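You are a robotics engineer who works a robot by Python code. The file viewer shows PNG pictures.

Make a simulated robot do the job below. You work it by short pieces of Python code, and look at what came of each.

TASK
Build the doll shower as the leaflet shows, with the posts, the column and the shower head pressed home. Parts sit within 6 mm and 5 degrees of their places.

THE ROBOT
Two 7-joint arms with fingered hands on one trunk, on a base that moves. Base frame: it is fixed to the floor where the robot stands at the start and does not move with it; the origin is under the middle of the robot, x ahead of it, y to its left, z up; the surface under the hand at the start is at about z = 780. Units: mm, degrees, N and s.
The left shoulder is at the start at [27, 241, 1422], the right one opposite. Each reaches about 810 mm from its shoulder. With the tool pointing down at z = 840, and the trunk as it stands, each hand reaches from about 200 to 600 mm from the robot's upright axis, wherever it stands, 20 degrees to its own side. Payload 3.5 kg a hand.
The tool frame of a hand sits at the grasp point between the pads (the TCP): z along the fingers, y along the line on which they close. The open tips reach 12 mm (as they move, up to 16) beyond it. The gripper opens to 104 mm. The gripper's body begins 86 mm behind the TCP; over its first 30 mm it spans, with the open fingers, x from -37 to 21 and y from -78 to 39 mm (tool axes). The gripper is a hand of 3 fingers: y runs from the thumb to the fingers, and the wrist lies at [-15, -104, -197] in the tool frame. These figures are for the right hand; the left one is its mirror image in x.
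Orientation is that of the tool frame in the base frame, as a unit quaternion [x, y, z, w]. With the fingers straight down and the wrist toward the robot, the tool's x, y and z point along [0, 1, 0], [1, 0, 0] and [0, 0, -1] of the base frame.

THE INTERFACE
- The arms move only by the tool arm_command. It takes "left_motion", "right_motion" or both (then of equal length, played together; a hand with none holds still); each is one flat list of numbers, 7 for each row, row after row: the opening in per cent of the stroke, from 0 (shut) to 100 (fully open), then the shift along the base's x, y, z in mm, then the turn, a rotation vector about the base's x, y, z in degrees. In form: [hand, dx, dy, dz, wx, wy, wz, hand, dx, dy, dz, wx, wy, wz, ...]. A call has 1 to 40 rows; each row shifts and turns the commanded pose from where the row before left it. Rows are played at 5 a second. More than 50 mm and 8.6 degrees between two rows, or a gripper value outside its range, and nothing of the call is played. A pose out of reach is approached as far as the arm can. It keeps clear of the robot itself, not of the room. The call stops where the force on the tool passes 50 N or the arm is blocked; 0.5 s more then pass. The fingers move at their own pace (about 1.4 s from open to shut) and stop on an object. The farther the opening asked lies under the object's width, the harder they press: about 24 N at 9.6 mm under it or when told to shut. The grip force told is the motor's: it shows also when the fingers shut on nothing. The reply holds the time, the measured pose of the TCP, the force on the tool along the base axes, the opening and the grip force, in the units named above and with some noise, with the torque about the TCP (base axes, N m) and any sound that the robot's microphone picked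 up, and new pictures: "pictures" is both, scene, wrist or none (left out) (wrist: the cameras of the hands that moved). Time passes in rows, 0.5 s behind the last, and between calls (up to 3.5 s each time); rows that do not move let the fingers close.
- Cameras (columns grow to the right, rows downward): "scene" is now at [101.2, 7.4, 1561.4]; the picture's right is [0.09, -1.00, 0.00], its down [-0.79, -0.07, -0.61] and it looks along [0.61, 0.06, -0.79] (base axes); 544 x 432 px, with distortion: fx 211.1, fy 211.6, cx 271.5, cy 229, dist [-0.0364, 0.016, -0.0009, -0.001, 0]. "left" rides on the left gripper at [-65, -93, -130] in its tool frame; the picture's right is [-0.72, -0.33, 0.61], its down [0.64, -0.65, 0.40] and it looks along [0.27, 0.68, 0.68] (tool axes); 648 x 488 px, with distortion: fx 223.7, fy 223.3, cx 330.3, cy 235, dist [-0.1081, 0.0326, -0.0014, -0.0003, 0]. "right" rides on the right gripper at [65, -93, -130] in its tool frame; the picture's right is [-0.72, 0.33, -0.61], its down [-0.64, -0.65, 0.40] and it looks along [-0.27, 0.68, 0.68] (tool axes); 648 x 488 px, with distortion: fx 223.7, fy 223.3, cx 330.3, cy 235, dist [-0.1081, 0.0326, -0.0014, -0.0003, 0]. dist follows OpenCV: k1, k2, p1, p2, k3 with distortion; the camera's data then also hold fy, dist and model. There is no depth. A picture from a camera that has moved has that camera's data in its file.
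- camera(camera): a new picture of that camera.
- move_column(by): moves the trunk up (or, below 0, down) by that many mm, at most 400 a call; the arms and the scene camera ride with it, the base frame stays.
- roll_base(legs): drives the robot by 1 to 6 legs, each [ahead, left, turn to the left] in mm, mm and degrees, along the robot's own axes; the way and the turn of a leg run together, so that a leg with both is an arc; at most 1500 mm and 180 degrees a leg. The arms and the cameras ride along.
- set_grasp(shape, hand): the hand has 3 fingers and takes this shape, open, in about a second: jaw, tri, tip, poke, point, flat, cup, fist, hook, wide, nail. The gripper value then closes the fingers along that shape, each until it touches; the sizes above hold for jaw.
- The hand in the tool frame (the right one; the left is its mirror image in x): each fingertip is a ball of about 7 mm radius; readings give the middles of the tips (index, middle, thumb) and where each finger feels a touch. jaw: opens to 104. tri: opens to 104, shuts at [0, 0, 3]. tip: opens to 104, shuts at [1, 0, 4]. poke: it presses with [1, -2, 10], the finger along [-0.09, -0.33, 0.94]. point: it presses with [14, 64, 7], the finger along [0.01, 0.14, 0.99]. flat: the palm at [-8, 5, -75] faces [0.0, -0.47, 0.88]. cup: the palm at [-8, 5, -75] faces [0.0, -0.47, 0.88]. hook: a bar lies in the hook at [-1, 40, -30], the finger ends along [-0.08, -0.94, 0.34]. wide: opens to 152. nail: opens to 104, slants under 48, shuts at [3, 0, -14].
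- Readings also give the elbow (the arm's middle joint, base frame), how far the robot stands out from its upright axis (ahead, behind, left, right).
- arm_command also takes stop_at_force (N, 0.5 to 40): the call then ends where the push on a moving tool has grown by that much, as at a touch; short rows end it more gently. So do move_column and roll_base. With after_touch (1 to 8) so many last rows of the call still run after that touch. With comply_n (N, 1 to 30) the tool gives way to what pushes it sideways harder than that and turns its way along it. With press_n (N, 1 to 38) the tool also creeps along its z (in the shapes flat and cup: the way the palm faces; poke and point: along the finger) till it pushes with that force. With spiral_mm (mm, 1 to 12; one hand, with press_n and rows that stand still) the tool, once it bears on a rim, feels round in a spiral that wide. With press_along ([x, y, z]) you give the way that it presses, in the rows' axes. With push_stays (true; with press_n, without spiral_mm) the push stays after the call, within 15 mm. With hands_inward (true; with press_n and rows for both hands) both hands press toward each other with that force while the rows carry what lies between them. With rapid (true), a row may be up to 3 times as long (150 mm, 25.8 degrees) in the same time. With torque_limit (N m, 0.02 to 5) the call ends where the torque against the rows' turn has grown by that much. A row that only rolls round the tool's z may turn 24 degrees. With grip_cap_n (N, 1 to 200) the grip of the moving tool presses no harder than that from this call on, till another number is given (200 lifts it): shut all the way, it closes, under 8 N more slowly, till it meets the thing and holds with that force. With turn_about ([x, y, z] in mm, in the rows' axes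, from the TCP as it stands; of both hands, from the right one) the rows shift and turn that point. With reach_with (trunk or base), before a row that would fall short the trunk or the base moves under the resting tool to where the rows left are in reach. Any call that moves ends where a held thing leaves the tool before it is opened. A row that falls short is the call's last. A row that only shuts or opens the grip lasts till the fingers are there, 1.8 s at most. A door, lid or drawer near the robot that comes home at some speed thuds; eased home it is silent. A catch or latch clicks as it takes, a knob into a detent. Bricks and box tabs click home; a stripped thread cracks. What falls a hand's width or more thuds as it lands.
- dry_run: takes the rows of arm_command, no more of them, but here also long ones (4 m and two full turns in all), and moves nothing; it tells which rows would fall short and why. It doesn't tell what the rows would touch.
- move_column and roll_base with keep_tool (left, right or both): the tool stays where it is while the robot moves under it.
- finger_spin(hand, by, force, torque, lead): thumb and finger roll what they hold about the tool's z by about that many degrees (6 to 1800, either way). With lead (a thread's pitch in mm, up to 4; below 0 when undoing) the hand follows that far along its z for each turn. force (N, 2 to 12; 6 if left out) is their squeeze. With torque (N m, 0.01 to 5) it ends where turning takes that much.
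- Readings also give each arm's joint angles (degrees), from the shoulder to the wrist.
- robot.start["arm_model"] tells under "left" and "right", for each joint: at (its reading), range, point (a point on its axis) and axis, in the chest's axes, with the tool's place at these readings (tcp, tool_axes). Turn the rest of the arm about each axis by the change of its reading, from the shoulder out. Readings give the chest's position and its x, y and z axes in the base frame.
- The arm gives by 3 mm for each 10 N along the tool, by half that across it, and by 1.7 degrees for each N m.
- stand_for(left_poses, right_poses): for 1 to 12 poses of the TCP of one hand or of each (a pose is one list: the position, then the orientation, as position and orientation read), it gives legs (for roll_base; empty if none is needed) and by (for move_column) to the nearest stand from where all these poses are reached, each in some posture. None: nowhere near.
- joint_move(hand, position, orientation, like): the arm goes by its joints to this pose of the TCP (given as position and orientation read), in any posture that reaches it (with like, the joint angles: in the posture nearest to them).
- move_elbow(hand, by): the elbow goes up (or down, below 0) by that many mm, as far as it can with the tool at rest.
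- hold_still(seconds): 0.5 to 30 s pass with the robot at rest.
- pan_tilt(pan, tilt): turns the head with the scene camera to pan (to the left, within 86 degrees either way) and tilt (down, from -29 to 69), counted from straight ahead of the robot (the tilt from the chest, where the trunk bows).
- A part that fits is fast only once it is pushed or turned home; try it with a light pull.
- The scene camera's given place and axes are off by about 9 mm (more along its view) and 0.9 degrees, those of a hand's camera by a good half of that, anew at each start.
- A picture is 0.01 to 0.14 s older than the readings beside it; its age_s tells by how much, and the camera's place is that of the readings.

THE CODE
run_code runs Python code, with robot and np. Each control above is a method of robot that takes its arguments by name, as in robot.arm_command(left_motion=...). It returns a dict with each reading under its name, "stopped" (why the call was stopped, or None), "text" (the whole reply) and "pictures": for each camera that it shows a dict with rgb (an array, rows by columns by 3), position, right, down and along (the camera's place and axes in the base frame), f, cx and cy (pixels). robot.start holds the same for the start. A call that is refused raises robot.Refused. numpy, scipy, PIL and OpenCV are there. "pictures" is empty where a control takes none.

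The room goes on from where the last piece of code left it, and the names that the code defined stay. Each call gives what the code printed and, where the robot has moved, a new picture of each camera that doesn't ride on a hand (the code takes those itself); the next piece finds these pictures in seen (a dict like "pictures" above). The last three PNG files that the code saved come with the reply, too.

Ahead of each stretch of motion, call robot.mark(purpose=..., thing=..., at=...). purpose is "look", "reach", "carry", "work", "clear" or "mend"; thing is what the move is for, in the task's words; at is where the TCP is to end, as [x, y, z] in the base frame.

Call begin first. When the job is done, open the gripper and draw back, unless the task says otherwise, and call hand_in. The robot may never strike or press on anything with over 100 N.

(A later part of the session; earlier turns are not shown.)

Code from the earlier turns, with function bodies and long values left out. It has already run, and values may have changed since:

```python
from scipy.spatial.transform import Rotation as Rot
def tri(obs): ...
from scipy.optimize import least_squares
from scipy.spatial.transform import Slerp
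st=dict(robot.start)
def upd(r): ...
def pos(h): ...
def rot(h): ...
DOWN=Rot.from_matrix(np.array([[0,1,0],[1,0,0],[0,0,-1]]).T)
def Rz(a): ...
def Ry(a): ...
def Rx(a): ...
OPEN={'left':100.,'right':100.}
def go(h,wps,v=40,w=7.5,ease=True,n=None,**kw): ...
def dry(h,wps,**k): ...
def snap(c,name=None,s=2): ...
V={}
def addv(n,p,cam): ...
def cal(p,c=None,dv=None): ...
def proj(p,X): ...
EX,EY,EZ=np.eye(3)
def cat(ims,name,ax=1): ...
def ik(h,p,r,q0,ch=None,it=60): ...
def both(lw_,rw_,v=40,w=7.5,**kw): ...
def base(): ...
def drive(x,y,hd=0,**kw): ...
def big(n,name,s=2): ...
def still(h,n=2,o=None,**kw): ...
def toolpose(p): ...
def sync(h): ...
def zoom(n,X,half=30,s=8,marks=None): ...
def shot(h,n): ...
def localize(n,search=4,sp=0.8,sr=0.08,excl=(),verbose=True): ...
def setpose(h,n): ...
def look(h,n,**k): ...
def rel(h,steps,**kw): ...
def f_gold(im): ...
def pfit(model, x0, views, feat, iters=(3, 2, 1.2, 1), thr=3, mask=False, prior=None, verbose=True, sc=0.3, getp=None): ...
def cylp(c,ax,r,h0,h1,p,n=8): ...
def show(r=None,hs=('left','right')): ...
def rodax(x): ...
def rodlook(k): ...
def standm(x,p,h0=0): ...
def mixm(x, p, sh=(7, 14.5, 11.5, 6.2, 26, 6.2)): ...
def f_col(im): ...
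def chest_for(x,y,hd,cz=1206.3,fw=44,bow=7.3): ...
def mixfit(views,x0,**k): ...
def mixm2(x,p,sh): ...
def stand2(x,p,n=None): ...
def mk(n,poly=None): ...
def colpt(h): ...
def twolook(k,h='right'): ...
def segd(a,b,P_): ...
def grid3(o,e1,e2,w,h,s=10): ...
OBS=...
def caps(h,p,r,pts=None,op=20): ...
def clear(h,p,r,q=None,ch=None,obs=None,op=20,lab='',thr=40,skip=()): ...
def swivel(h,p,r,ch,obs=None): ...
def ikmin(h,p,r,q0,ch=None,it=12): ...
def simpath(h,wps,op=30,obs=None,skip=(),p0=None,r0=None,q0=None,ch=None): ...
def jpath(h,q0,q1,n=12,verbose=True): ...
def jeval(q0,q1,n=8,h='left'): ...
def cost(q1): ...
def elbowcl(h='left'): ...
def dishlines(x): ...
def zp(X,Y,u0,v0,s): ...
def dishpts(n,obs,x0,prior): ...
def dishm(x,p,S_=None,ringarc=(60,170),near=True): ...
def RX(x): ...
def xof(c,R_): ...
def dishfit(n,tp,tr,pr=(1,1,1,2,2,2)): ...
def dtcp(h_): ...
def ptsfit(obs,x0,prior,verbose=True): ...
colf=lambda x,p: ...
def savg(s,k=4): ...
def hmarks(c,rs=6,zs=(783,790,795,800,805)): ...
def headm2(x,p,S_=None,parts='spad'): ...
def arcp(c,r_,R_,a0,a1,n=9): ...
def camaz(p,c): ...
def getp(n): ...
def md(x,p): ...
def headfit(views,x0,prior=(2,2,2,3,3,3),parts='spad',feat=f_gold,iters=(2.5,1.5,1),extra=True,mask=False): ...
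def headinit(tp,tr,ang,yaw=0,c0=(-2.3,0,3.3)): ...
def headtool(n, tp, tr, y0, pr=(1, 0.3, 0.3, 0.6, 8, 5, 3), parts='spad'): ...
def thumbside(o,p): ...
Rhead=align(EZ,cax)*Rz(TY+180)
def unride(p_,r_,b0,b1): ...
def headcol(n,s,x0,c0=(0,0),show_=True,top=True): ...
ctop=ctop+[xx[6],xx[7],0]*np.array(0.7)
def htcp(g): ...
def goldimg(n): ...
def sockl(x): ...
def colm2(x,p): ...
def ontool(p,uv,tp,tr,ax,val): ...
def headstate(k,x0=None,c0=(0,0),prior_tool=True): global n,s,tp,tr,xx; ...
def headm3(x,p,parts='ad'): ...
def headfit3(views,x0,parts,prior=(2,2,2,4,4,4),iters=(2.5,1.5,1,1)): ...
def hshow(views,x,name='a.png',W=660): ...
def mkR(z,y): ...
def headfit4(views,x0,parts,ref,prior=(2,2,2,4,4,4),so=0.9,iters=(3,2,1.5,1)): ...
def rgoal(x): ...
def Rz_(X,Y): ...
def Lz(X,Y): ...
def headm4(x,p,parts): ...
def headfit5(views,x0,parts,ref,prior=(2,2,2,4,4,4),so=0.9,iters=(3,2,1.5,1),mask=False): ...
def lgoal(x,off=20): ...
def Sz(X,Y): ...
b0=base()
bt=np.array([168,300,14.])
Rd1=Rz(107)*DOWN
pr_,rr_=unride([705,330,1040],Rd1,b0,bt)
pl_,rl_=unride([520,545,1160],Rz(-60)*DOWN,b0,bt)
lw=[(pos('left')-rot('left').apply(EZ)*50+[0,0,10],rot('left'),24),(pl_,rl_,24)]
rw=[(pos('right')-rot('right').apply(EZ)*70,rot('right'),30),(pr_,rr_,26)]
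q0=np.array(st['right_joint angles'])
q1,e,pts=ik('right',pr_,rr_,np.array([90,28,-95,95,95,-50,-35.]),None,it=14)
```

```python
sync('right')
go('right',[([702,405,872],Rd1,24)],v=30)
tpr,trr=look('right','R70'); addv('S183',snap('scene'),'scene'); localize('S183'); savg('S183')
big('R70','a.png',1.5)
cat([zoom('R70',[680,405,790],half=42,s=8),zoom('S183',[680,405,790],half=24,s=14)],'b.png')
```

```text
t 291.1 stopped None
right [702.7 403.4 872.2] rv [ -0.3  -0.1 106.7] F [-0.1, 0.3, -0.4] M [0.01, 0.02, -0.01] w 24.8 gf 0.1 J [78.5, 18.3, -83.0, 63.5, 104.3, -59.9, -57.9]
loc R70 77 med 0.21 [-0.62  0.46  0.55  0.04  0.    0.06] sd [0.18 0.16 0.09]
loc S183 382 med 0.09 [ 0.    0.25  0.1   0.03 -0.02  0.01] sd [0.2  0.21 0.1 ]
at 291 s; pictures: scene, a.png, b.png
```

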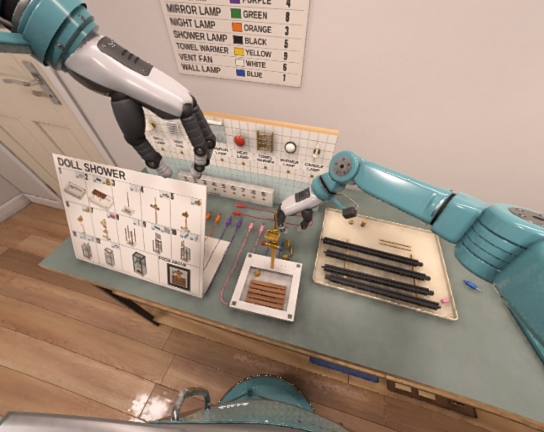

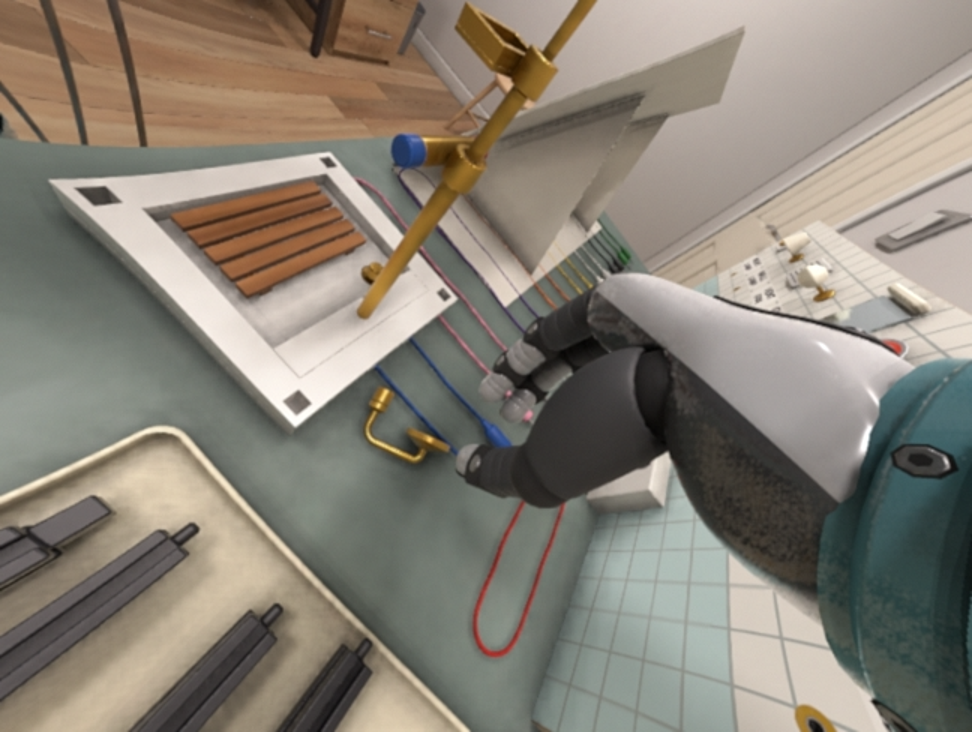

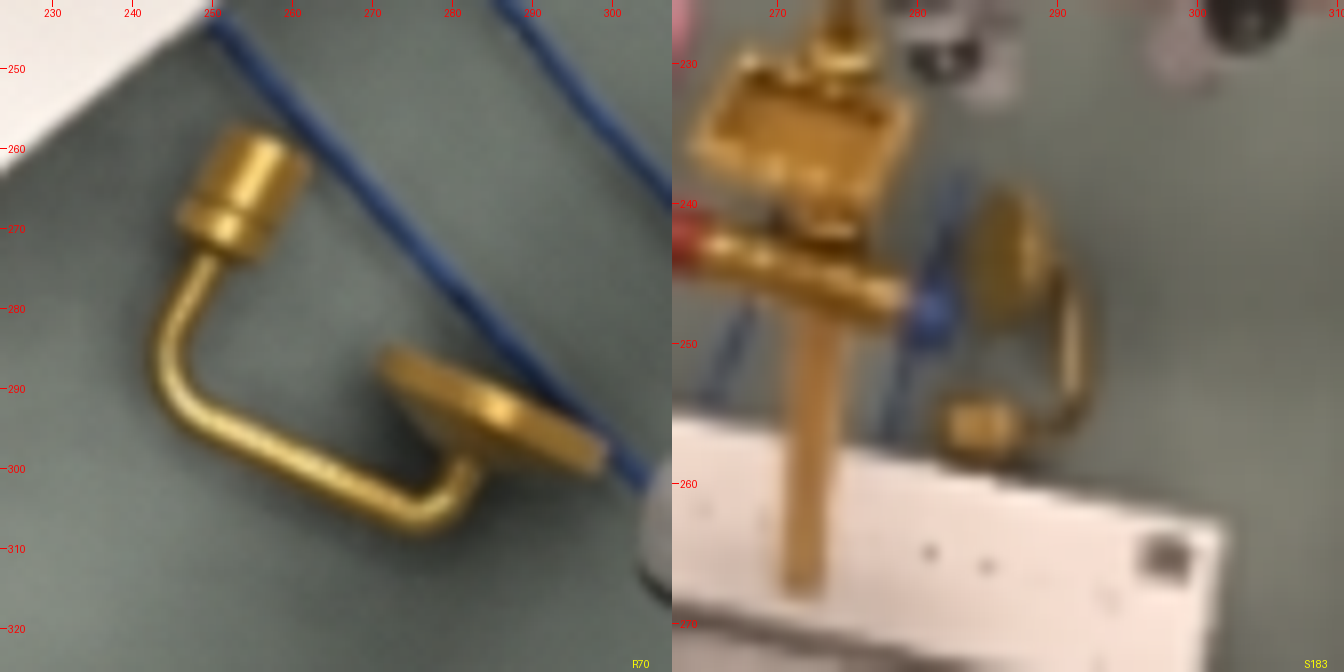

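```python
def Rz_(X,Y): return (230+(X-52)/8,250+(Y-69)/8)
def Sz(X,Y): return (270+(X-778)/14,230+(Y-63)/14)
def posefit(obs,c0,R0,verbose=True):
    def res(x):
        R_=Rot.from_rotvec(x[3:])*R0; return np.concatenate([(proj(cal(n),x[:3]+R_.apply(a))[0]-uv)*w for n,a,uv,w in obs])
    s=least_squares(res,np.r_[c0,0,0,0]); 
    if verbose: print(np.round(s.fun,1))
    return s.x[:3],Rot.from_rotvec(s.x[3:])*R0
ob=[('R70',(0,0,0),Rz_(275,140),1),('R70',(0,0,14),Rz_(215,245),1),('R70',(2.5,0,31.8),Rz_(178,392),1),('R70',(38,0,31.8),Rz_(432,512),1),('R70',(40.6,0,17),Rz_(495,405),1),
    ('S183',(0,0,7),Sz(980,425),1),('S183',(2.5,0,31.8),Sz(1068,418),.7),('S183',(40.6,0,17),Sz(1008,257),1)]
hc,hR=posefit(ob,[657,415,792],Rot.from_matrix(np.array([[.96,.28,0],[.1,-.4,.9],[.28,-.87,-.42]]).T@np.eye(3)) if False else mkR([.28,-.87,-.42],[.1,-.4,.9]))
print(hc,hR.as_matrix().T)
# model with free rotation and free shape
def hmodel(c,R_,p,S_,parts='spadbe'):
    rs,hs,La,ha,rp,rd,h0,h1=S_; ez=R_.apply(EZ); e=R_.apply(EX); out=[]
    dl=R_.inv().apply(np.array(p['position'])-c); az=np.degrees(np.arctan2(dl[1],dl[0]))
    if 's' in parts: out+=cylp(c,ez,rs,1.5,hs-1.5,p,6)
    if 'b' in parts: a=arcp(c,rs-.15,R_,az+110,az+250,8) if dl[2]<0 else arcp(c,rs-.15,R_,az-70,az+70,8); out+=[(a[0],(c+ez*6)[None])]
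    if 'p' in parts: out+=cylp(c,ez,rp,hs+5,ha-8,p,5)
    if 'a' in parts: out+=cylp(c+ez*ha,e,rp,9,La-(8 if 'e' in parts else 17),p,10)
    cd=c+e*La; dl=R_.inv().apply(np.array(p['position'])-cd-ez*h0); az=np.degrees(np.arctan2(dl[1],dl[0]))
    if 'd' in parts:
        ins=(cd+ez*(h0+h1)/2)[None]
        lo=arcp(cd+ez*h0,rd,R_,*((az-80,az+80) if dl[2]>0 else (az+100,az+260)),20); out+=[(lo[0],ins)]
        if 'e' in parts: out+=cylp(cd,ez,rd,h0+.8,h1-.8,p,3)
        else: hi=arcp(cd+ez*h1,rd,R_,*((az+100,az+260) if dl[2]>0 else (az-80,az+80)),20); out+=[(hi[0],ins)]
    return out
HS2=[5.5,13,40.6,34,2.2,15.9,15,19.2]
def hfit(views,c0,R0,parts,pr=(2,2,2,4,4,4),shape=False,iters=(2.5,1.5,1,1),mask=False,ref=None,so=.7):
    ps={k:cal(k) for k in views}; ref=ref or views[0]; oth=[k for k in views if k!=ref]; no=3*len(oth)
    def gp(k): p=dict(ps[k]); p['nm']=k; return p
    def md(x,p):
        k=p['nm']; o=0 if k==ref else x[6+3*oth.index(k):9+3*oth.index(k)]
        return hmodel(x[:3]+o,Rot.from_rotvec(np.radians(x[3:6]))*R0,p,x[6+no:] if shape else HS2,parts[k])
    x=pfit(md,np.r_[c0,0,0,0,np.zeros(no),HS2 if shape else []],views,f_gold,iters=iters,thr=5,prior=list(pr)+[so]*no+([.3,.01,.5,1,.2,.2,1.5,1.5] if shape else []),getp=gp,mask=mask)
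    return x[:3],Rot.from_rotvec(np.radians(x[3:6]))*R0,x
def hdraw(views,c,R_,name='a.png',W=660,extra=[]):
    rs,hs,La,ha,rp,rd,h0,h1=HS2; f=lambda a:c+R_.apply(a); cir=lambda x_,r_,h_:np.array([f([x_+r_*np.cos(t),r_*np.sin(t),h_]) for t in np.linspace(0,2*np.pi,30)])
    mk=[cir(0,rs,0),cir(0,rs,hs),cir(La,rd,h0),cir(La,rd,h1),np.array([f(a) for a in [(0,0,0),(0,0,ha),(La,0,ha),(La,0,h1)]])]+extra; ims=[]
    for k in views:
        p=cal(k); cc=f([24,0,17]); half=int(44*p['f']/np.linalg.norm(cc-p['position'])*(1.0 if k[0]!='S' else 1.3))+4
        ims.append(zoom(k,cc,half=half,s=max(2,int(W/2/half)),marks=mk))
    cat(ims,name)
hc,hR,x=hfit(['R70','S183'],hc,hR,{'R70':'spadbe','S183':'sadb'},shape=True)
HS2=list(x[9:]); hdraw(['R70','S183'],hc,hR); print(hc,hR.as_matrix().T)
for lab,a in (('sock mid',(0,0,6.5)),('elbow',(2,0,32)),('elbow2',(38.5,0,32)),('disc',(HS2[2],0,17))): print(lab,hc+hR.apply(a))
```

```text
[-0.6  0.9  0.6  0.3 -0.7 -0.8 -0.2 -0.6  0.8  0.2 -0.2 -0.   0.   0.4  0.3 -0.6]
[655.  412.8 793.3] [[ 0.9  0.3  0.4]
 [-0.1 -0.6  0.8]
 [ 0.5 -0.8 -0.5]]
fit [654.26 413.53 793.14   6.06   2.42   1.08  -0.75  -0.64  -0.64   5.44  13.    40.81  35.04   2.71  15.59  17.81  17.24] sd [0.14 0.51 0.9  1.11 0.95 0.65 0.55 0.44 0.62 0.12 0.01 0.22 0.27 0.07 0.12 0.36 0.76] n 131 med 0.25
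[654.3 413.5 793.1] [[ 0.9  0.3  0.3]
 [-0.1 -0.7  0.7]
 [ 0.4 -0.7 -0.6]]
sock mid [657.1 409.1 789.4]
elbow [670.2 392.2 775.3]
elbow2 [702.8 402.5 788.1]
disc [698.3 413.4 797.5]
at 291 s; pictures: a.png
```

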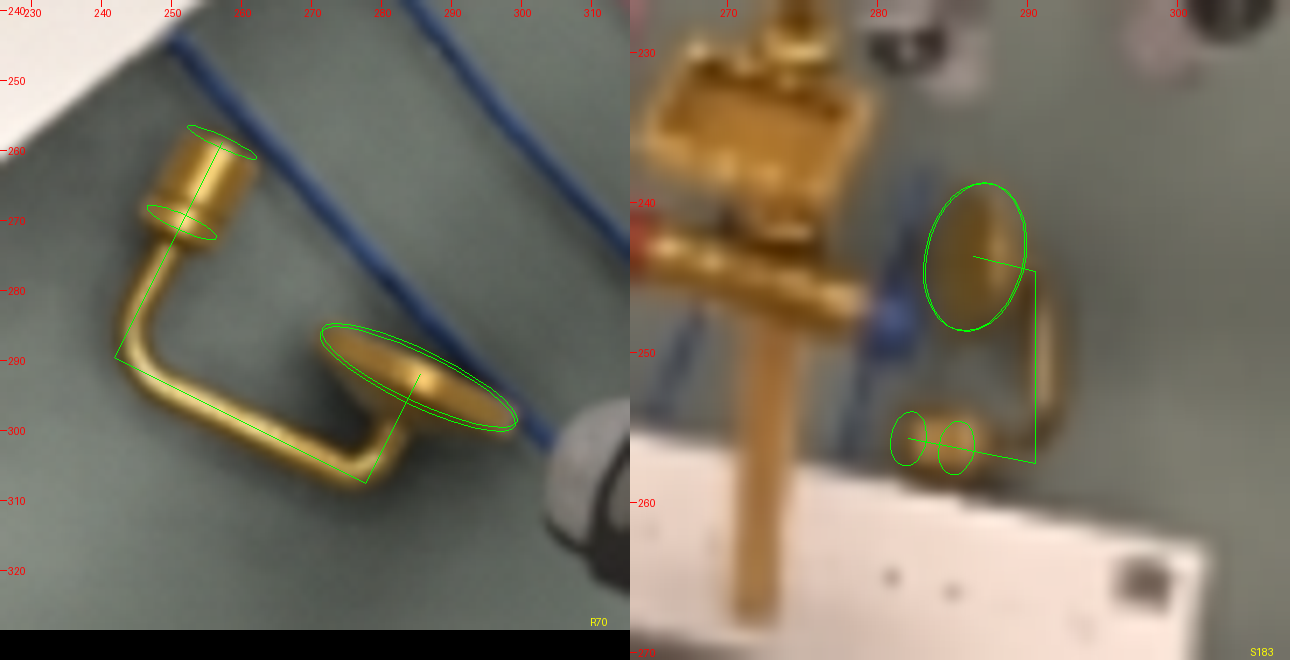

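```python
pR,pS=cal('R70'),cal('S183'); pS2=cal('S182')
def S2z(X,Y): return (170+(X-95)/9,200+(Y-49)/9)
for lab,a,b,c in (('sock',Rz_(245,192),Sz(980,425),S2z(553,442)),('elbow1',Rz_(178,392),Sz(1068,418),S2z(622,438)),('elbow2',Rz_(432,512),Sz(1065,285),S2z(620,345)),('disc',Rz_(495,405),Sz(1008,257),S2z(583,338))):
    print(lab,tri([(pR,*a),(pS,*b)]),tri([(pR,*a),(pS,*b),(pS2,*c)]),tri([(pS,*b),(pS2,*c)]))
HS2=[5.5,13,40.6,34.3,2.25,15.9,15,19.2]
def lying(x,y,yaw,mode):
    # contact points in the head frame: solve roll,pitch so that three supports touch z=781
    def low(R_):
        d=R_.inv().apply(-EZ); t=np.array([d[0],d[1],0]); t/=np.linalg.norm(t)
        rim=np.array([40.6,0,19.2 if d[2]>0 else 15])+15.9*t; sh=np.array([0,0,13.])+5.5*t
        arc=lambda cx,sg:max([np.array([cx-sg*7*np.cos(a),0,27.3+7*np.sin(a)])+2.25*d for a in np.linspace(0,np.pi/2,10)],key=lambda q:q@d)
        return {'rim':rim@d,'sock':sh@d,'e1':arc(7,1)@d,'e2':arc(33.6,-1)@d}
    mk=lambda v:Rz(yaw)*Ry(v[1])*Rx(90+v[0])
    f=lambda v:(lambda l:[l[mode[0]]-l[mode[1]],l[mode[0]]-l[mode[2]]])(low(mk(v)))
    v=least_squares(f,[20,-10]).x; R_=mk(v); return np.array([x,y,781+low(R_)[mode[0]]]),R_,v
for mode in (('rim','sock','e1'),('rim','e1','e2')):
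    def res(x):
        c_,R_,v=lying(x[0],x[1],x[2],mode); return np.concatenate([(proj(cal(n),c_+R_.apply(a))[0]-uv)*w for n,a,uv,w in ob])
    s_=least_squares(res,[656,414,17],diff_step=1e-4); c_,R_,v=lying(*s_.x,mode); print(mode,s_.x,v,c_,round(s_.cost,1),np.round(s_.fun,1))
    if mode[1]=='sock': hc,hR=c_,R_
hdraw(['R70','S183'],hc,hR)
```

```text
sock (array([657.6, 407.1, 791.2]), array([0.2, 0.2])) (array([657.5, 407.5, 790.5]), array([0.3, 0.6, 0.7])) (array([655.6, 406.6, 793.3]), array([0.5, 0.5]))
elbow1 (array([672.8, 390. , 779.1]), array([0.4, 0.4])) (array([672.8, 390.2, 777.9]), array([0.1, 0.9, 0.8])) (array([673.9, 390.6, 776.3]), array([0.8, 0.8]))
elbow2 (array([703.5, 401.2, 786.4]), array([1.7, 1.7])) (array([703.4, 400.9, 787.6]), array([1.4, 2. , 0.8])) (array([700.6, 399.5, 790.8]), array([1.3, 1.3]))
disc (array([698.2, 413.1, 796.8]), array([0.3, 0.3])) (array([698.3, 412.7, 796.3]), array([0.8, 0.3, 1.1])) (array([701.6, 413.6, 791.4]), array([0., 0.]))
('rim', 'sock', 'e1') [655.7 414.9  21.4] [ 11.5 -16.3] [655.7 414.9 788.9] 4.2 [-0.3  1.7  0.6  0.3 -1.3 -1.   0.  -0.8  0.8  0.  -0.5  0.2  0.6  0.1 -0.2 -0.4]
('rim', 'e1', 'e2') [657.1 407.   28.4] [40.6 -0. ] [657.1 407.  805.6] 11.8 [ 1.   1.6  1.   0.8 -1.4 -1.1 -1.4 -2.3  0.3  0.1  1.9 -1.9  0.7 -0.  -0.6 -0. ]
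at 291 s; pictures: a.png
```

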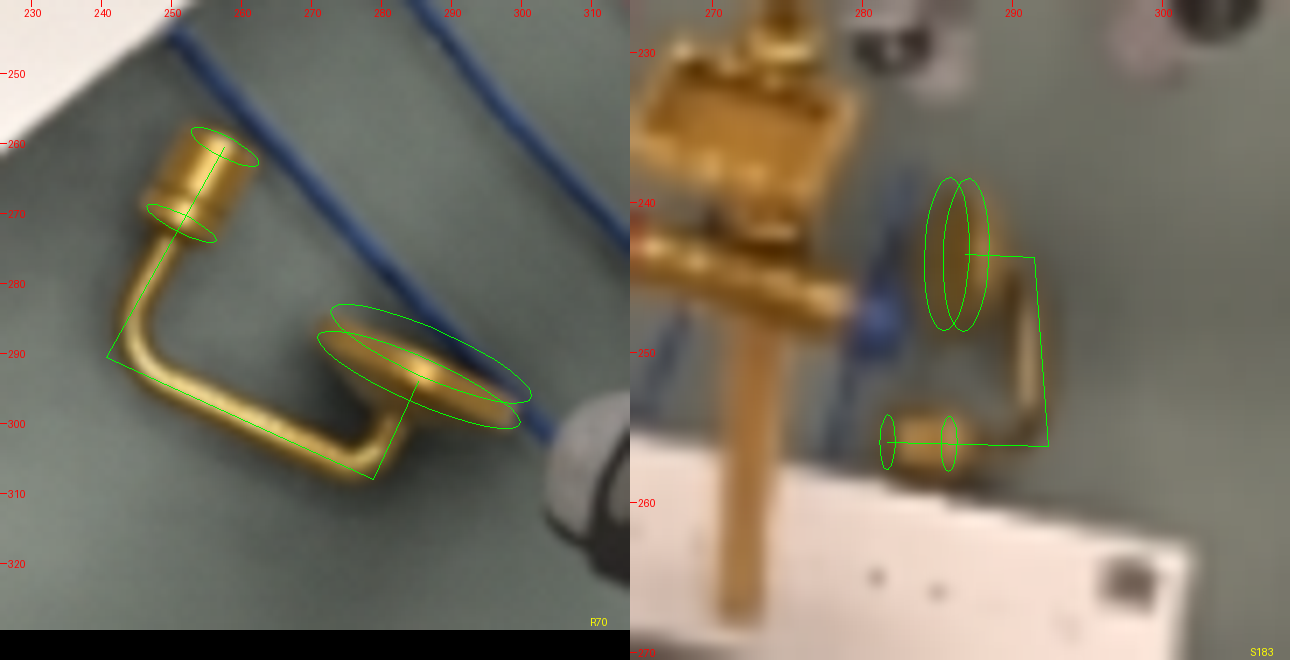

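```python
HS2=[5.5,13,40.6,34.3,2.25,15.9,16.3,20]
def discgoal(c,R_,up=10.3):
    ez=R_.apply(EZ); w=EZ-ez*ez[2]; w/=np.linalg.norm(w); Rg=mkR(-w,-ez); dcn=c+R_.apply([HS2[2],0,18.5])
    return dcn+w*up-Rg.apply([-2,0,4]),Rg
hR=Rz(21)*Ry(-14)*Rx(90+24); hc=np.array([698.2,413,796.8])-hR.apply([40.6,0,18.2])
gdk,Rd1=discgoal(hc,hR); print(gdk,Rd1.as_matrix().T)
pre=gdk-Rd1.apply(EZ)*32
x=dry('right',[(pre,Rd1),(gdk,Rd1)]); clear('right',gdk,Rd1,op=20,thr=80)
if 'every row is in reach' in x['text']:
    go('right',[(pre,Rd1,20)],v=12,w=5)
    tpr,trr=look('right','R71')
    hc,hR,x=hfit(['R71','R70','S183'],hc,hR,{'R71':'spadb','R70':'spadbe','S183':'sadb'},shape=True,iters=(3,2,1.5,1),mask=True)
    HS2=list(x[12:]); hdraw(['R71','R70','S183'],hc,hR,W=480); print(hc,hR.as_matrix().T)
    for lab,a in (('sock mid',(0,0,6.5)),('elbow',(2,0,32)),('elbow2',(38.5,0,32)),('disc',(HS2[2],0,18))): print(lab,hc+hR.apply(a))
```

```text
[699.1 406.8 809.8] [[-0.9 -0.5 -0. ]
 [-0.4  0.8  0.4]
 [-0.2  0.4 -0.9]]
right hand would fall short: row 2 (row 2: the arm is stretched; short by 11.0 mm and 0.0 degrees; the last pose is in reach with the trunk moved by -100.0 mm; with reach_with the robot looks for a place from which the rows are in reach)
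right fingertips at the last pose, as now bent (base frame): [[684.0, 422.0, 815.0], [700.0, 429.0, 814.0], [707.0, 392.0, 800.0]]
   clear  ['column-index2 72'] lowest thenar 827
at 291 s; pictures: scene
```

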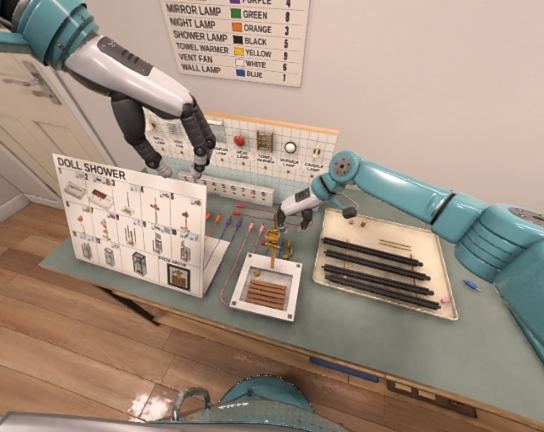

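```python
def discgoal(c,R_,up=10.3,lean=20):
    ez=R_.apply(EZ); w=EZ-ez*ez[2]; w/=np.linalg.norm(w); f=np.cross(ez,w); f*=-np.sign(f[0]); w=w*np.cos(np.radians(lean))+f*np.sin(np.radians(lean))
    Rg=mkR(-w,-ez); dcn=c+R_.apply([HS2[2],0,18.5])
    return dcn+w*up-Rg.apply([-2,0,4]),Rg
gdk,Rd1=discgoal(hc,hR); print(gdk,Rd1.as_matrix().T)
pre=gdk-Rd1.apply(EZ)*32
OBS['posts']=np.array([[x_,y_,806] for x_ in (643,675,719,760) for y_ in np.linspace(0,310,16)])
x=dry('right',[(pre,Rd1),(gdk,Rd1)]); clear('right',gdk,Rd1,op=20,thr=80)
if 'every row is in reach' in x['text']:
    go('right',[(pre,Rd1,20)],v=12,w=6)
    tpr,trr=look('right','R71')
    hc,hR,x=hfit(['R71','R70','S183'],hc,hR,{'R71':'spadb','R70':'spadbe','S183':'sadb'},shape=True,iters=(3,2,1.5,1),mask=True)
    HS2=list(x[12:]); hdraw(['R71','R70','S183'],hc,hR,W=480); print(hc,hR.as_matrix().T)
    for lab,a in (('sock mid',(0,0,6.5)),('elbow',(2,0,32)),('elbow2',(38.5,0,32)),('disc',(HS2[2],0,18))): print(lab,hc+hR.apply(a))
```

```text
[694.6 405.2 808.4] [[-0.9 -0.3 -0.3]
 [-0.4  0.8  0.4]
 [ 0.1  0.5 -0.9]]
every row is in reach
right fingertips at the last pose, as now bent (base frame): [[681.0, 422.0, 812.0], [697.0, 426.0, 817.0], [703.0, 391.0, 799.0]]
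   clear  ['column-index2 59', 'posts-cam 37'] lowest thenar 823
t 293.0 stopped None
right [690.4 389.4 838.1] rv [ 11.2 -33.9 110.4] F [-0.4, 0.4, 1.0] M [-0.03, -0.01, -0.02] w 21.2 gf 0.0 J [56.4, 28.9, -65.5, 70.9, 118.7, -49.1, -99.2]
loc R71 26 med 0.24 [ 0.01  0.09  0.76 -0.13 -0.01 -0.1 ] sd [0.25 0.18 0.2 ]
fit [654.9  414.21 791.38  -6.25  -0.35   0.57  -0.27   0.52   0.07  -0.75  -0.4   -0.5    5.49  13.    40.44  34.51   2.76  15.78  16.8   17.47] sd [0.14 0.6  0.41 0.45 0.54 0.36 0.13 0.42 0.61 0.49 0.54 0.61 0.09 0.01 0.23 0.2  0.05 0.18 0.27 0.38] n 193 med 0.22
[654.9 414.2 791.4] [[ 0.9  0.4  0.2]
 [-0.1 -0.4  0.9]
 [ 0.4 -0.9 -0.3]]
sock mid [657.7 408.7 789.4]
elbow [670.5 387.7 782.2]
elbow2 [703.3 401.6 789.7]
disc [699.1 414.3 794.4]
at 293 s; pictures: scene, a.png
```

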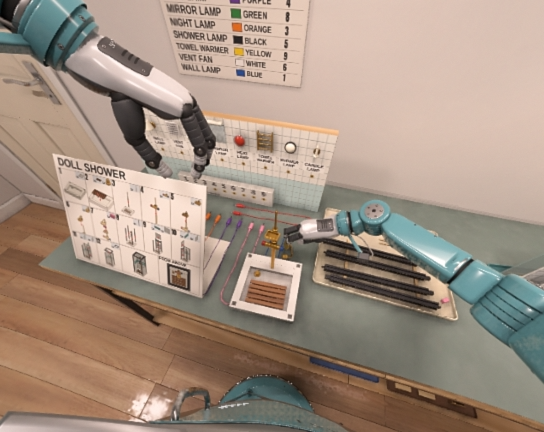

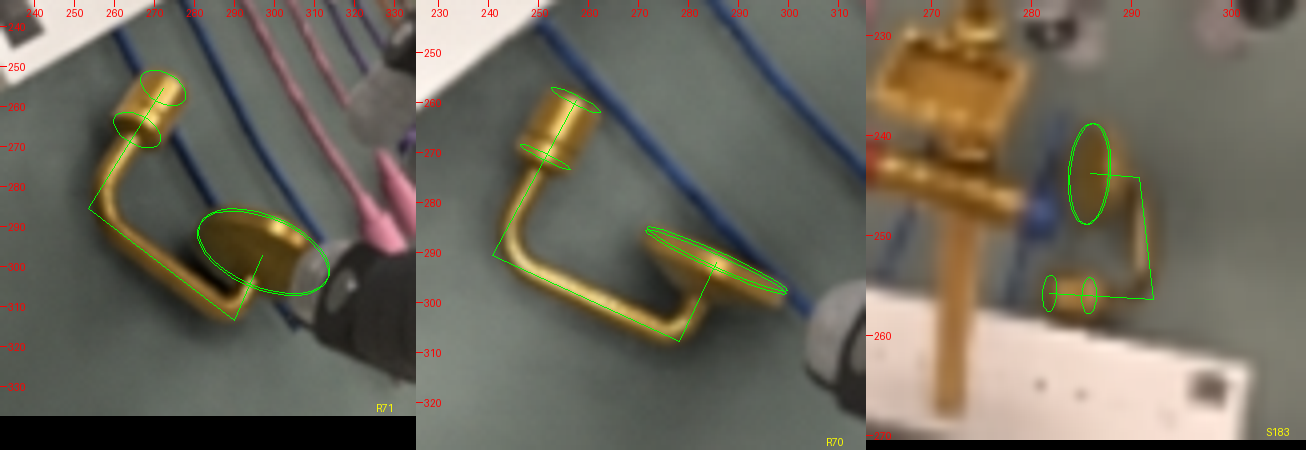

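```python
HS2=[5.5,13,40.5,34.4,2.5,15.9,16.8,20.3]
hc=hc+[0,-0.5,1.0]
cnr=np.array([2.8,-0.8,-10.5])
def discgoal(c,R_,up=8.3,lean=20):
    ez=R_.apply(EZ); w=EZ-ez*ez[2]; w/=np.linalg.norm(w); f=np.cross(ez,w); f*=-np.sign(f[0]); w=w*np.cos(np.radians(lean))+f*np.sin(np.radians(lean))
    Rg=mkR(-w,-ez); dcn=c+R_.apply([HS2[2],0,19.8])
    return dcn+w*up-Rg.apply(cnr),Rg
gdk,Rd1=discgoal(hc,hR); print(gdk,Rd1.as_matrix().T); clear('right',gdk,Rd1,op=20,thr=80)
x=dry('right',[(gdk,Rd1)])
if 'every row is in reach' in x['text']:
    r=upd(robot.set_grasp(shape='nail',hand='right')); OPEN['right']=100
    still('right',1,o=20,grip_cap_n=12)
    setpose('right','R71')
    go('right',[(gdk-Rd1.apply(EZ)*14,Rd1,18)],v=12,stop_at_force=3)
    shot('right','R72'); tpr,trr=toolpose(V['R72'])
    hc2,hR2,x=hfit(['R72'],hc,hR,{'R72':'spadb'},pr=(1.5,1.5,.7,1.5,1.5,1.5),mask=False)
    hdraw(['R72'],hc2,hR2,W=800,extra=[tpr+trr.apply(t) for t in st['right_fingertips']]+[tpr+trr.apply(cnr)])
    print(trr.inv().apply(discgoal(hc2,hR2)[0]-tpr))
```

```text
[702.4 414.8 794. ] [[-0.9 -0.3 -0.3]
 [-0.4  0.9  0.3]
 [ 0.2  0.4 -0.9]]
   clear  ['column-palm1 57', 'posts-cam 35'] lowest thenar 813
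every row is in reach
right fingertips at the last pose, as now bent (base frame): [[689.0, 429.0, 795.0], [705.0, 434.0, 800.0], [710.0, 399.0, 786.0]]
t 296.4 stopped None
right [690.8 389.8 837.3] rv [ 11.4 -33.8 110.1] F [0.6, 0.6, -0.3] M [-0.02, 0.01, -0.01] w 20.7 gf 0.1 J [56.4, 29.1, -65.6, 71.2, 118.6, -48.9, -98.9]
t 298.3 stopped None
right [699.6 409.6 807.4] rv [  5.1 -31.2 111. ] F [0.9, -0.3, -0.5] M [0.02, 0.0, -0.02] w 19.6 gf 0.0 J [57.9, 23.5, -68.7, 65.0, 112.9, -46.2, -97.8]
fit [654.03 413.97 792.11   4.43   0.41   1.18] sd [0.1  0.58 0.35 0.45 0.44 0.44] n 60 med 0.26
[-0.5  0.1 14.7]
at 298 s; pictures: scene, a.png
```

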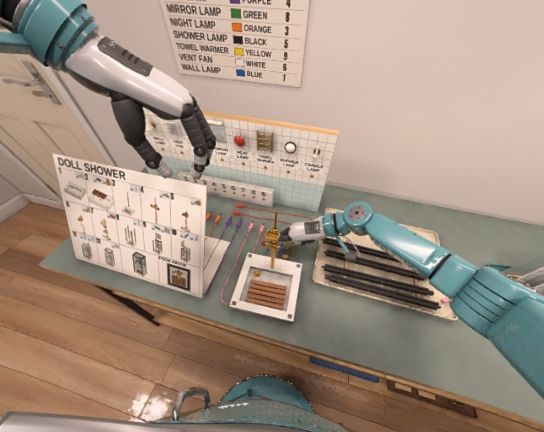

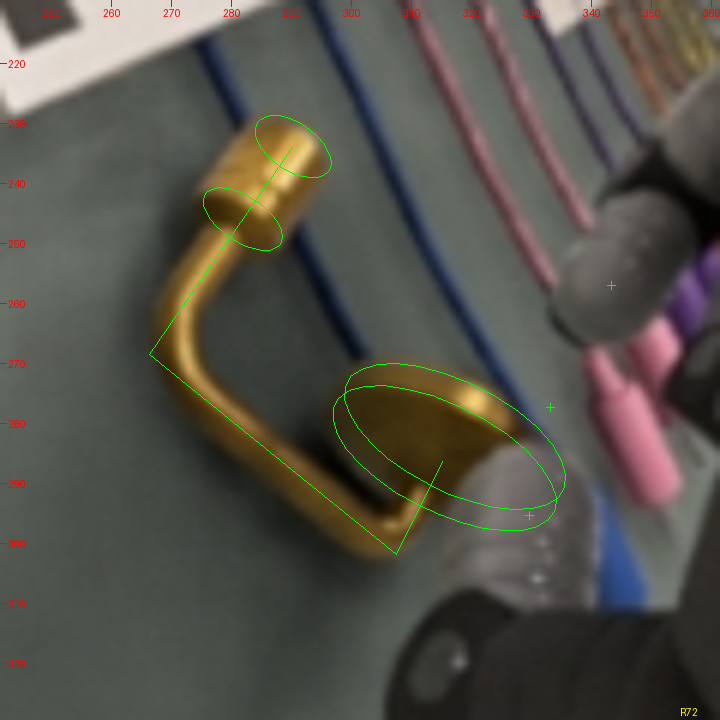

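```python
gdk=tpr+trr.apply([-0.5,0,14.0]); dRz=Rz(-88); Rset=dRz*trr; pset=np.array([575,165,gdk[2]+0.5])
Rm_=Slerp([0,1],Rot.concatenate([trr,Rset]))
wpt=[(gdk+[0,-6,40],trr),([690,330,gdk[2]+48],Rm_(0.2)),([595,200,gdk[2]+45],Rm_(0.9)),(pset+[0,0,8],Rset)]
x=dry('right',[(gdk,trr)]+wpt+[(pset,Rset)])
for w_ in wpt: clear('right',w_[0],w_[1],op=5,thr=60)
if 'every row is in reach' in x['text']:
    d=gdk-tpr; rel('right',[d*.35,d*.3,d*.2,d*.15],stop_at_force=2.5)
    still('right',3,o=0,grip_cap_n=6)
    shot('right','R73'); tpr,trr=toolpose(V['R73'])
    hdraw(['R73'],hc2,hR2,W=800,extra=[tpr+trr.apply(t) for t in st['right_touch'] if t])
    print([np.round(hR2.inv().apply(tpr+trr.apply(t)-hc2),1) for t in st['right_touch'] if t])
```

```text
every row is in reach
right fingertips at the last pose, as now bent (base frame): [[583.0, 177.0, 812.0], [556.0, 162.0, 839.0], [555.0, 160.0, 803.0]]
   clear  ['column-palm1 59'] lowest thenar 853
   clear  ['posts-thumb 27'] lowest thenar 861
   clear  ['posts-index 43'] lowest thenar 858
   clear  ['posts-index 51'] lowest thenar 821
t 299.6 stopped None
right [703.9 415.7 795.7] rv [  5.2 -31.1 111.1] F [1.0, 0.2, -0.6] M [-0.01, 0.01, 0.03] w 19.6 gf 0.1 J [57.2, 20.8, -67.9, 60.4, 113.3, -47.0, -100.8]
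t 301.7 stopped None
right [704.3 416.1 795.9] rv [  5.2 -31.1 111.1] F [-0.8, 0.0, 0.7] M [-0.03, -0.04, -0.01] w 2.0 gf 5.7 J [57.3, 20.8, -67.9, 60.3, 113.3, -47.0, -100.8]
  touch right [[-0.1, 1.0, -8.5], None, [0.5, -6.4, -7.1]] tips [[4.0, 4.7, -14.0], [-9.4, -3.8, -54.7], [3.0, -12.3, -14.9]]
[array([43.5,  7.8, 17.1]), array([43. ,  6.9, 24.6])]
at 302 s; pictures: scene, a.png
```

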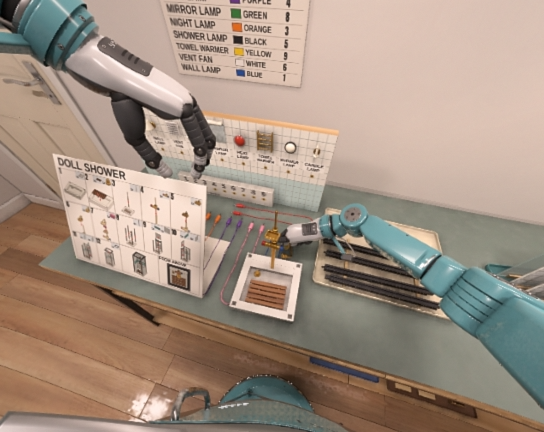

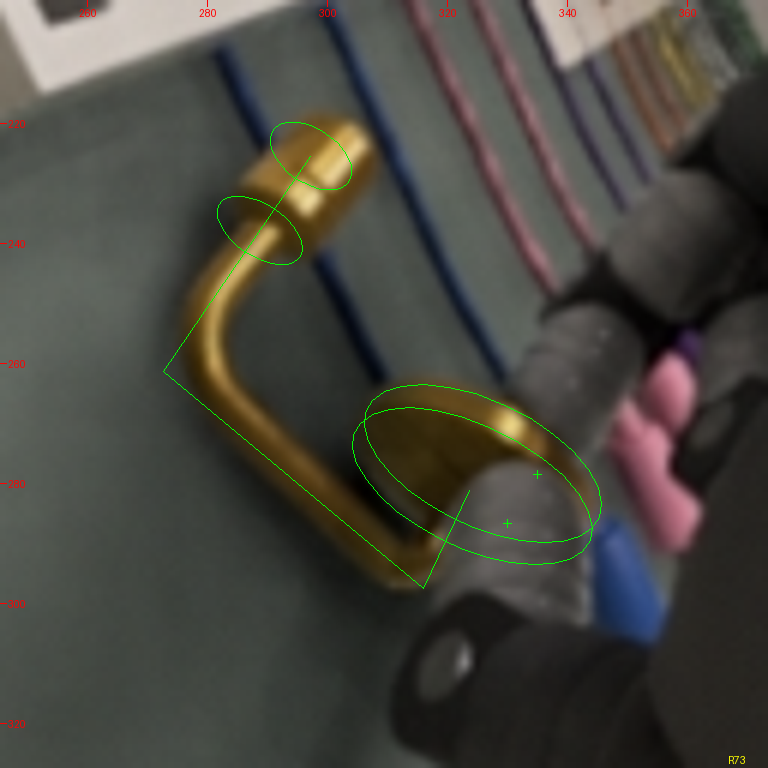

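```python
rel('right',[[0,-1,4],[0,-2,7],[0,-2,7]])
shot('right','R74'); tpr,trr=toolpose(V['R74'])
cat([zoom('R73',[312,262],half=55,s=6),zoom('R74',[312,262],half=55,s=6)],'a.png')
```

```text
t 302.7 stopped None
right [702.2 408.3 812.8] rv [  5.1 -31.2 111. ] F [-0.4, -0.1, 0.0] M [-0.06, 0.0, -0.03] w 1.7 gf 5.8 J [59.0, 23.7, -69.9, 65.0, 114.0, -45.9, -97.6]
  touch right [[0.0, 0.7, -9.4], None, [1.4, -6.7, -8.0]] tips [[4.0, 4.7, -14.0], [-7.8, -3.0, -59.5], [3.0, -12.3, -14.9]]
at 303 s; pictures: scene, a.png
```

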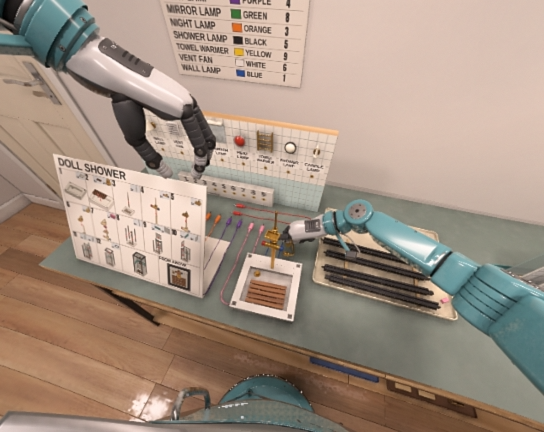

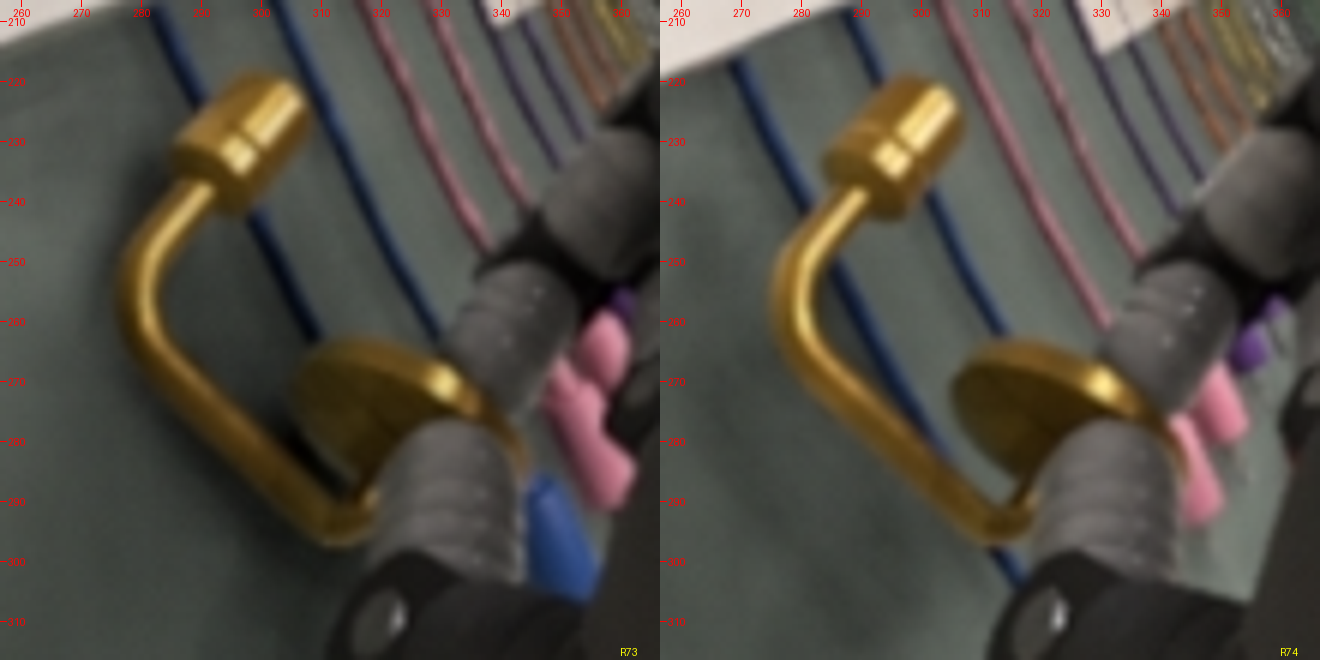

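```python
sync('right')
robot.mark(purpose='mend',thing='shower head (lay it down to take it by the socket)',at=[float(a) for a in pset])
r=go('right',[(w_[0],w_[1],0) for w_ in wpt[1:]],v=30,w=7)
shot('right','R75')
if st['right_finger_force']>2:
    rel('right',[[0,0,-3],[0,0,-2],[0,0,-1.5],[0,0,-1],[0,0,-1]],stop_at_force=2.2)
shot('right','R76'); tpr,trr=toolpose(V['R76'])
cat([zoom('R75',[312,262],half=55,s=6),zoom('R76',[312,262],half=55,s=6)],'a.png')
```

```text
t 306.2 stopped None
right [576.1 166.  802.9] rv [-14.8 -22.3  25.5] F [0.0, -0.2, -0.4] M [0.0, 0.0, -0.01] w 1.8 gf 6.0 J [-13.8, 40.0, -33.3, 133.3, -33.1, -59.7, 43.4]
  touch right [[0.1, 0.7, -8.5], None, [1.1, -6.7, -8.6]] tips [[4.0, 4.7, -14.0], [-7.8, -3.0, -59.5], [2.4, -11.0, -14.9]]
t 307.6 stopped None
right [576.  166.  795.3] rv [-15.  -22.3  25.1] F [0.7, -0.1, 0.1] M [0.04, 0.01, -0.01] w 1.9 gf 6.2 J [-13.9, 39.0, -33.5, 131.7, -34.3, -58.8, 44.0]
  touch right [[1.6, 1.2, -9.5], None, [0.5, -5.9, -9.6]] tips [[4.0, 4.7, -14.0], [-7.8, -3.0, -59.5], [2.4, -11.0, -14.9]]
at 308 s; pictures: scene, a.png
```

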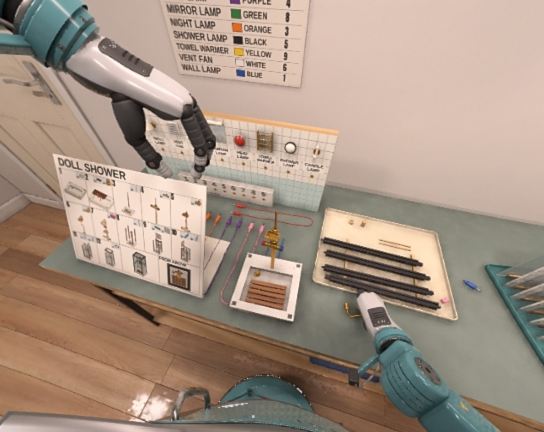

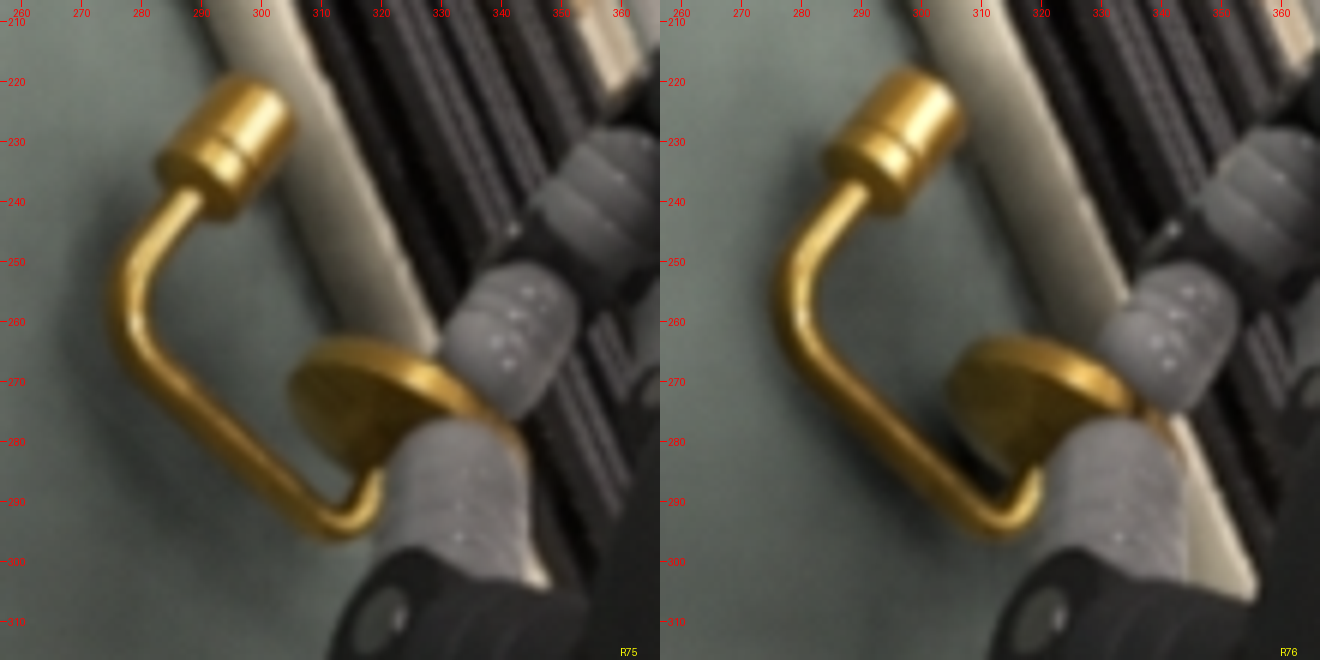

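```python
still('right',1,o=18)
shot('right','R77'); tpr,trr=toolpose(V['R77'])
t72,r72=toolpose(V['R73']); c0=tpr+trr.apply(r72.inv().apply(hc2-t72)); R0=trr*r72.inv()*hR2
def Rz_(X,Y): return (260+(X-22)/6,210+(Y-22)/6)
hc,hR,x=hfit(['R77'],c0,R0,{'R77':'spadb'},pr=(2,2,.8,3,3,3),iters=(4,3,2,1.2)); hdraw(['R77'],hc,hR); print(hc,hR.as_matrix().T)
def sockgoal(c,R_,s_=6.0,phi=0,pitch=0):
    Rg=R_*mkR([0,-1,0],[-1,0,0])*Ry(-phi)*Rx(pitch); return c+R_.apply([0,0,s_])-Rg.apply(cnr),Rg
gs,Rs_=sockgoal(hc,hR); print(gs,Rs_.as_matrix().T)
Rins=Rhead*mkR([0,-1,0],[-1,0,0]); pins=ctop+[0,0,6+15]-Rins.apply(cnr); print(Rins.as_matrix().T,pins)
x=dry('right',[(tpr-trr.apply(EZ)*30+[0,0,10],trr),(gs-Rs_.apply(EZ)*35,Rs_),(gs,Rs_),(gs+[0,0,60],Rs_),(pins+[0,-80,20],Rins),(pins,Rins)])
```

```text
t 309.0 stopped None
right [576.  165.8 795.2] rv [-15.  -22.3  25.1] F [-0.6, 0.5, 0.1] M [0.02, -0.05, -0.01] w 18.8 gf 0.0 J [-13.9, 39.0, -33.5, 131.7, -34.3, -58.9, 44.0]
fit [573.57 216.57 788.38  -1.84   8.39  -0.15] sd [0.47 0.08 0.3  0.3  0.39 0.42] n 70 med 0.31
[573.6 216.6 788.4] [[ 0.4 -0.9  0.2]
 [-0.3  0.1  1. ]
 [-0.8 -0.5 -0.2]]
[573.6 215.1 777.5] [[-0.8 -0.5 -0.2]
 [-0.4  0.9 -0.2]
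 [ 0.3 -0.1 -1. ]]
[[-0.   0.   1. ]
 [ 1.   0.1  0. ]
 [-0.1  1.  -0. ]] [ 600.9  443.5 1052.3]
every row is in reach
right fingertips at the last pose, as now bent (base frame): [[619.0, 430.0, 1057.0], [603.0, 394.0, 1046.0], [585.0, 425.0, 1055.0]]
at 309 s; pictures: scene, a.png
```

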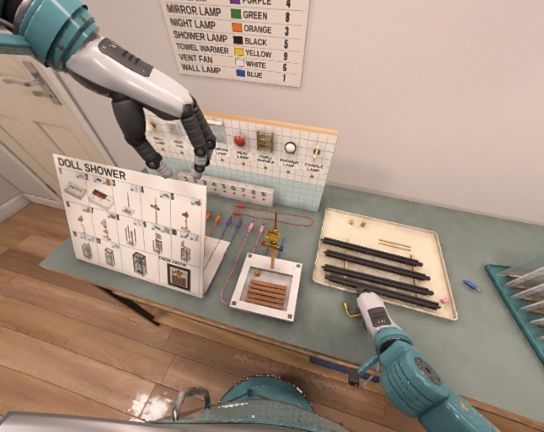

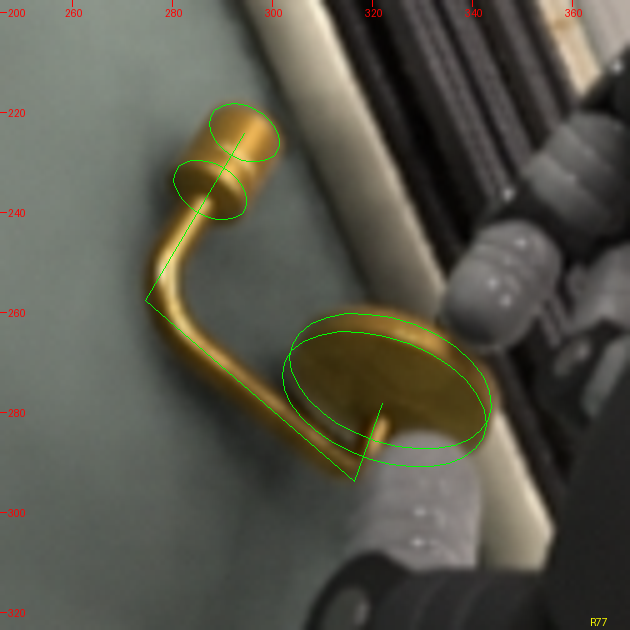

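```python
gs,Rs_=sockgoal(hc,hR,6.3,-6)
robot.mark(purpose='reach',thing='shower head (by its socket)',at=[float(a) for a in gs])
Rm_=Slerp([0,1],Rot.concatenate([trr,Rs_]))
sync('right')
go('right',[(tpr-trr.apply(EZ)*26+[0,0,6],trr,20,14),(gs+[0,-20,55],Rm_(0.6),20),(gs-Rs_.apply(EZ)*30,Rs_,20)],v=25,w=7.5)
shot('right','R78'); tpr,trr=toolpose(V['R78']); addv('S184',snap('scene'),'scene')
hc,hR,x=hfit(['R78','R77'],hc,hR,{'R78':'spadb','R77':'spadb'},pr=(2,2,.8,3,3,3),iters=(4,3,2,1.2),so=1); hdraw(['R78','R77'],hc,hR); print(hc,hR.as_matrix().T)
print(trr.inv().apply(sockgoal(hc,hR,6.3,-6)[0]-tpr))
```

```text
t 312.6 stopped None
right [565.8 216.5 806.7] rv [-16.2  -1.4 117.1] F [0.3, 0.4, -0.6] M [0.0, 0.03, 0.0] w 20.5 gf 0.1 J [42.0, 52.1, -60.4, 117.1, 70.1, -66.2, -53.2]
fit [573.73 217.19 786.99  -0.71   0.29  -0.02   0.75  -0.78   0.49] sd [0.11 0.2  0.35 0.23 0.27 0.19 0.35 0.2  0.43] n 147 med 0.22
[573.7 217.2 787. ] [[ 0.4 -0.9  0.2]
 [-0.3  0.1  1. ]
 [-0.8 -0.5 -0.2]]
[ 0.1  1.3 32.6]
at 313 s; pictures: scene, a.png
```

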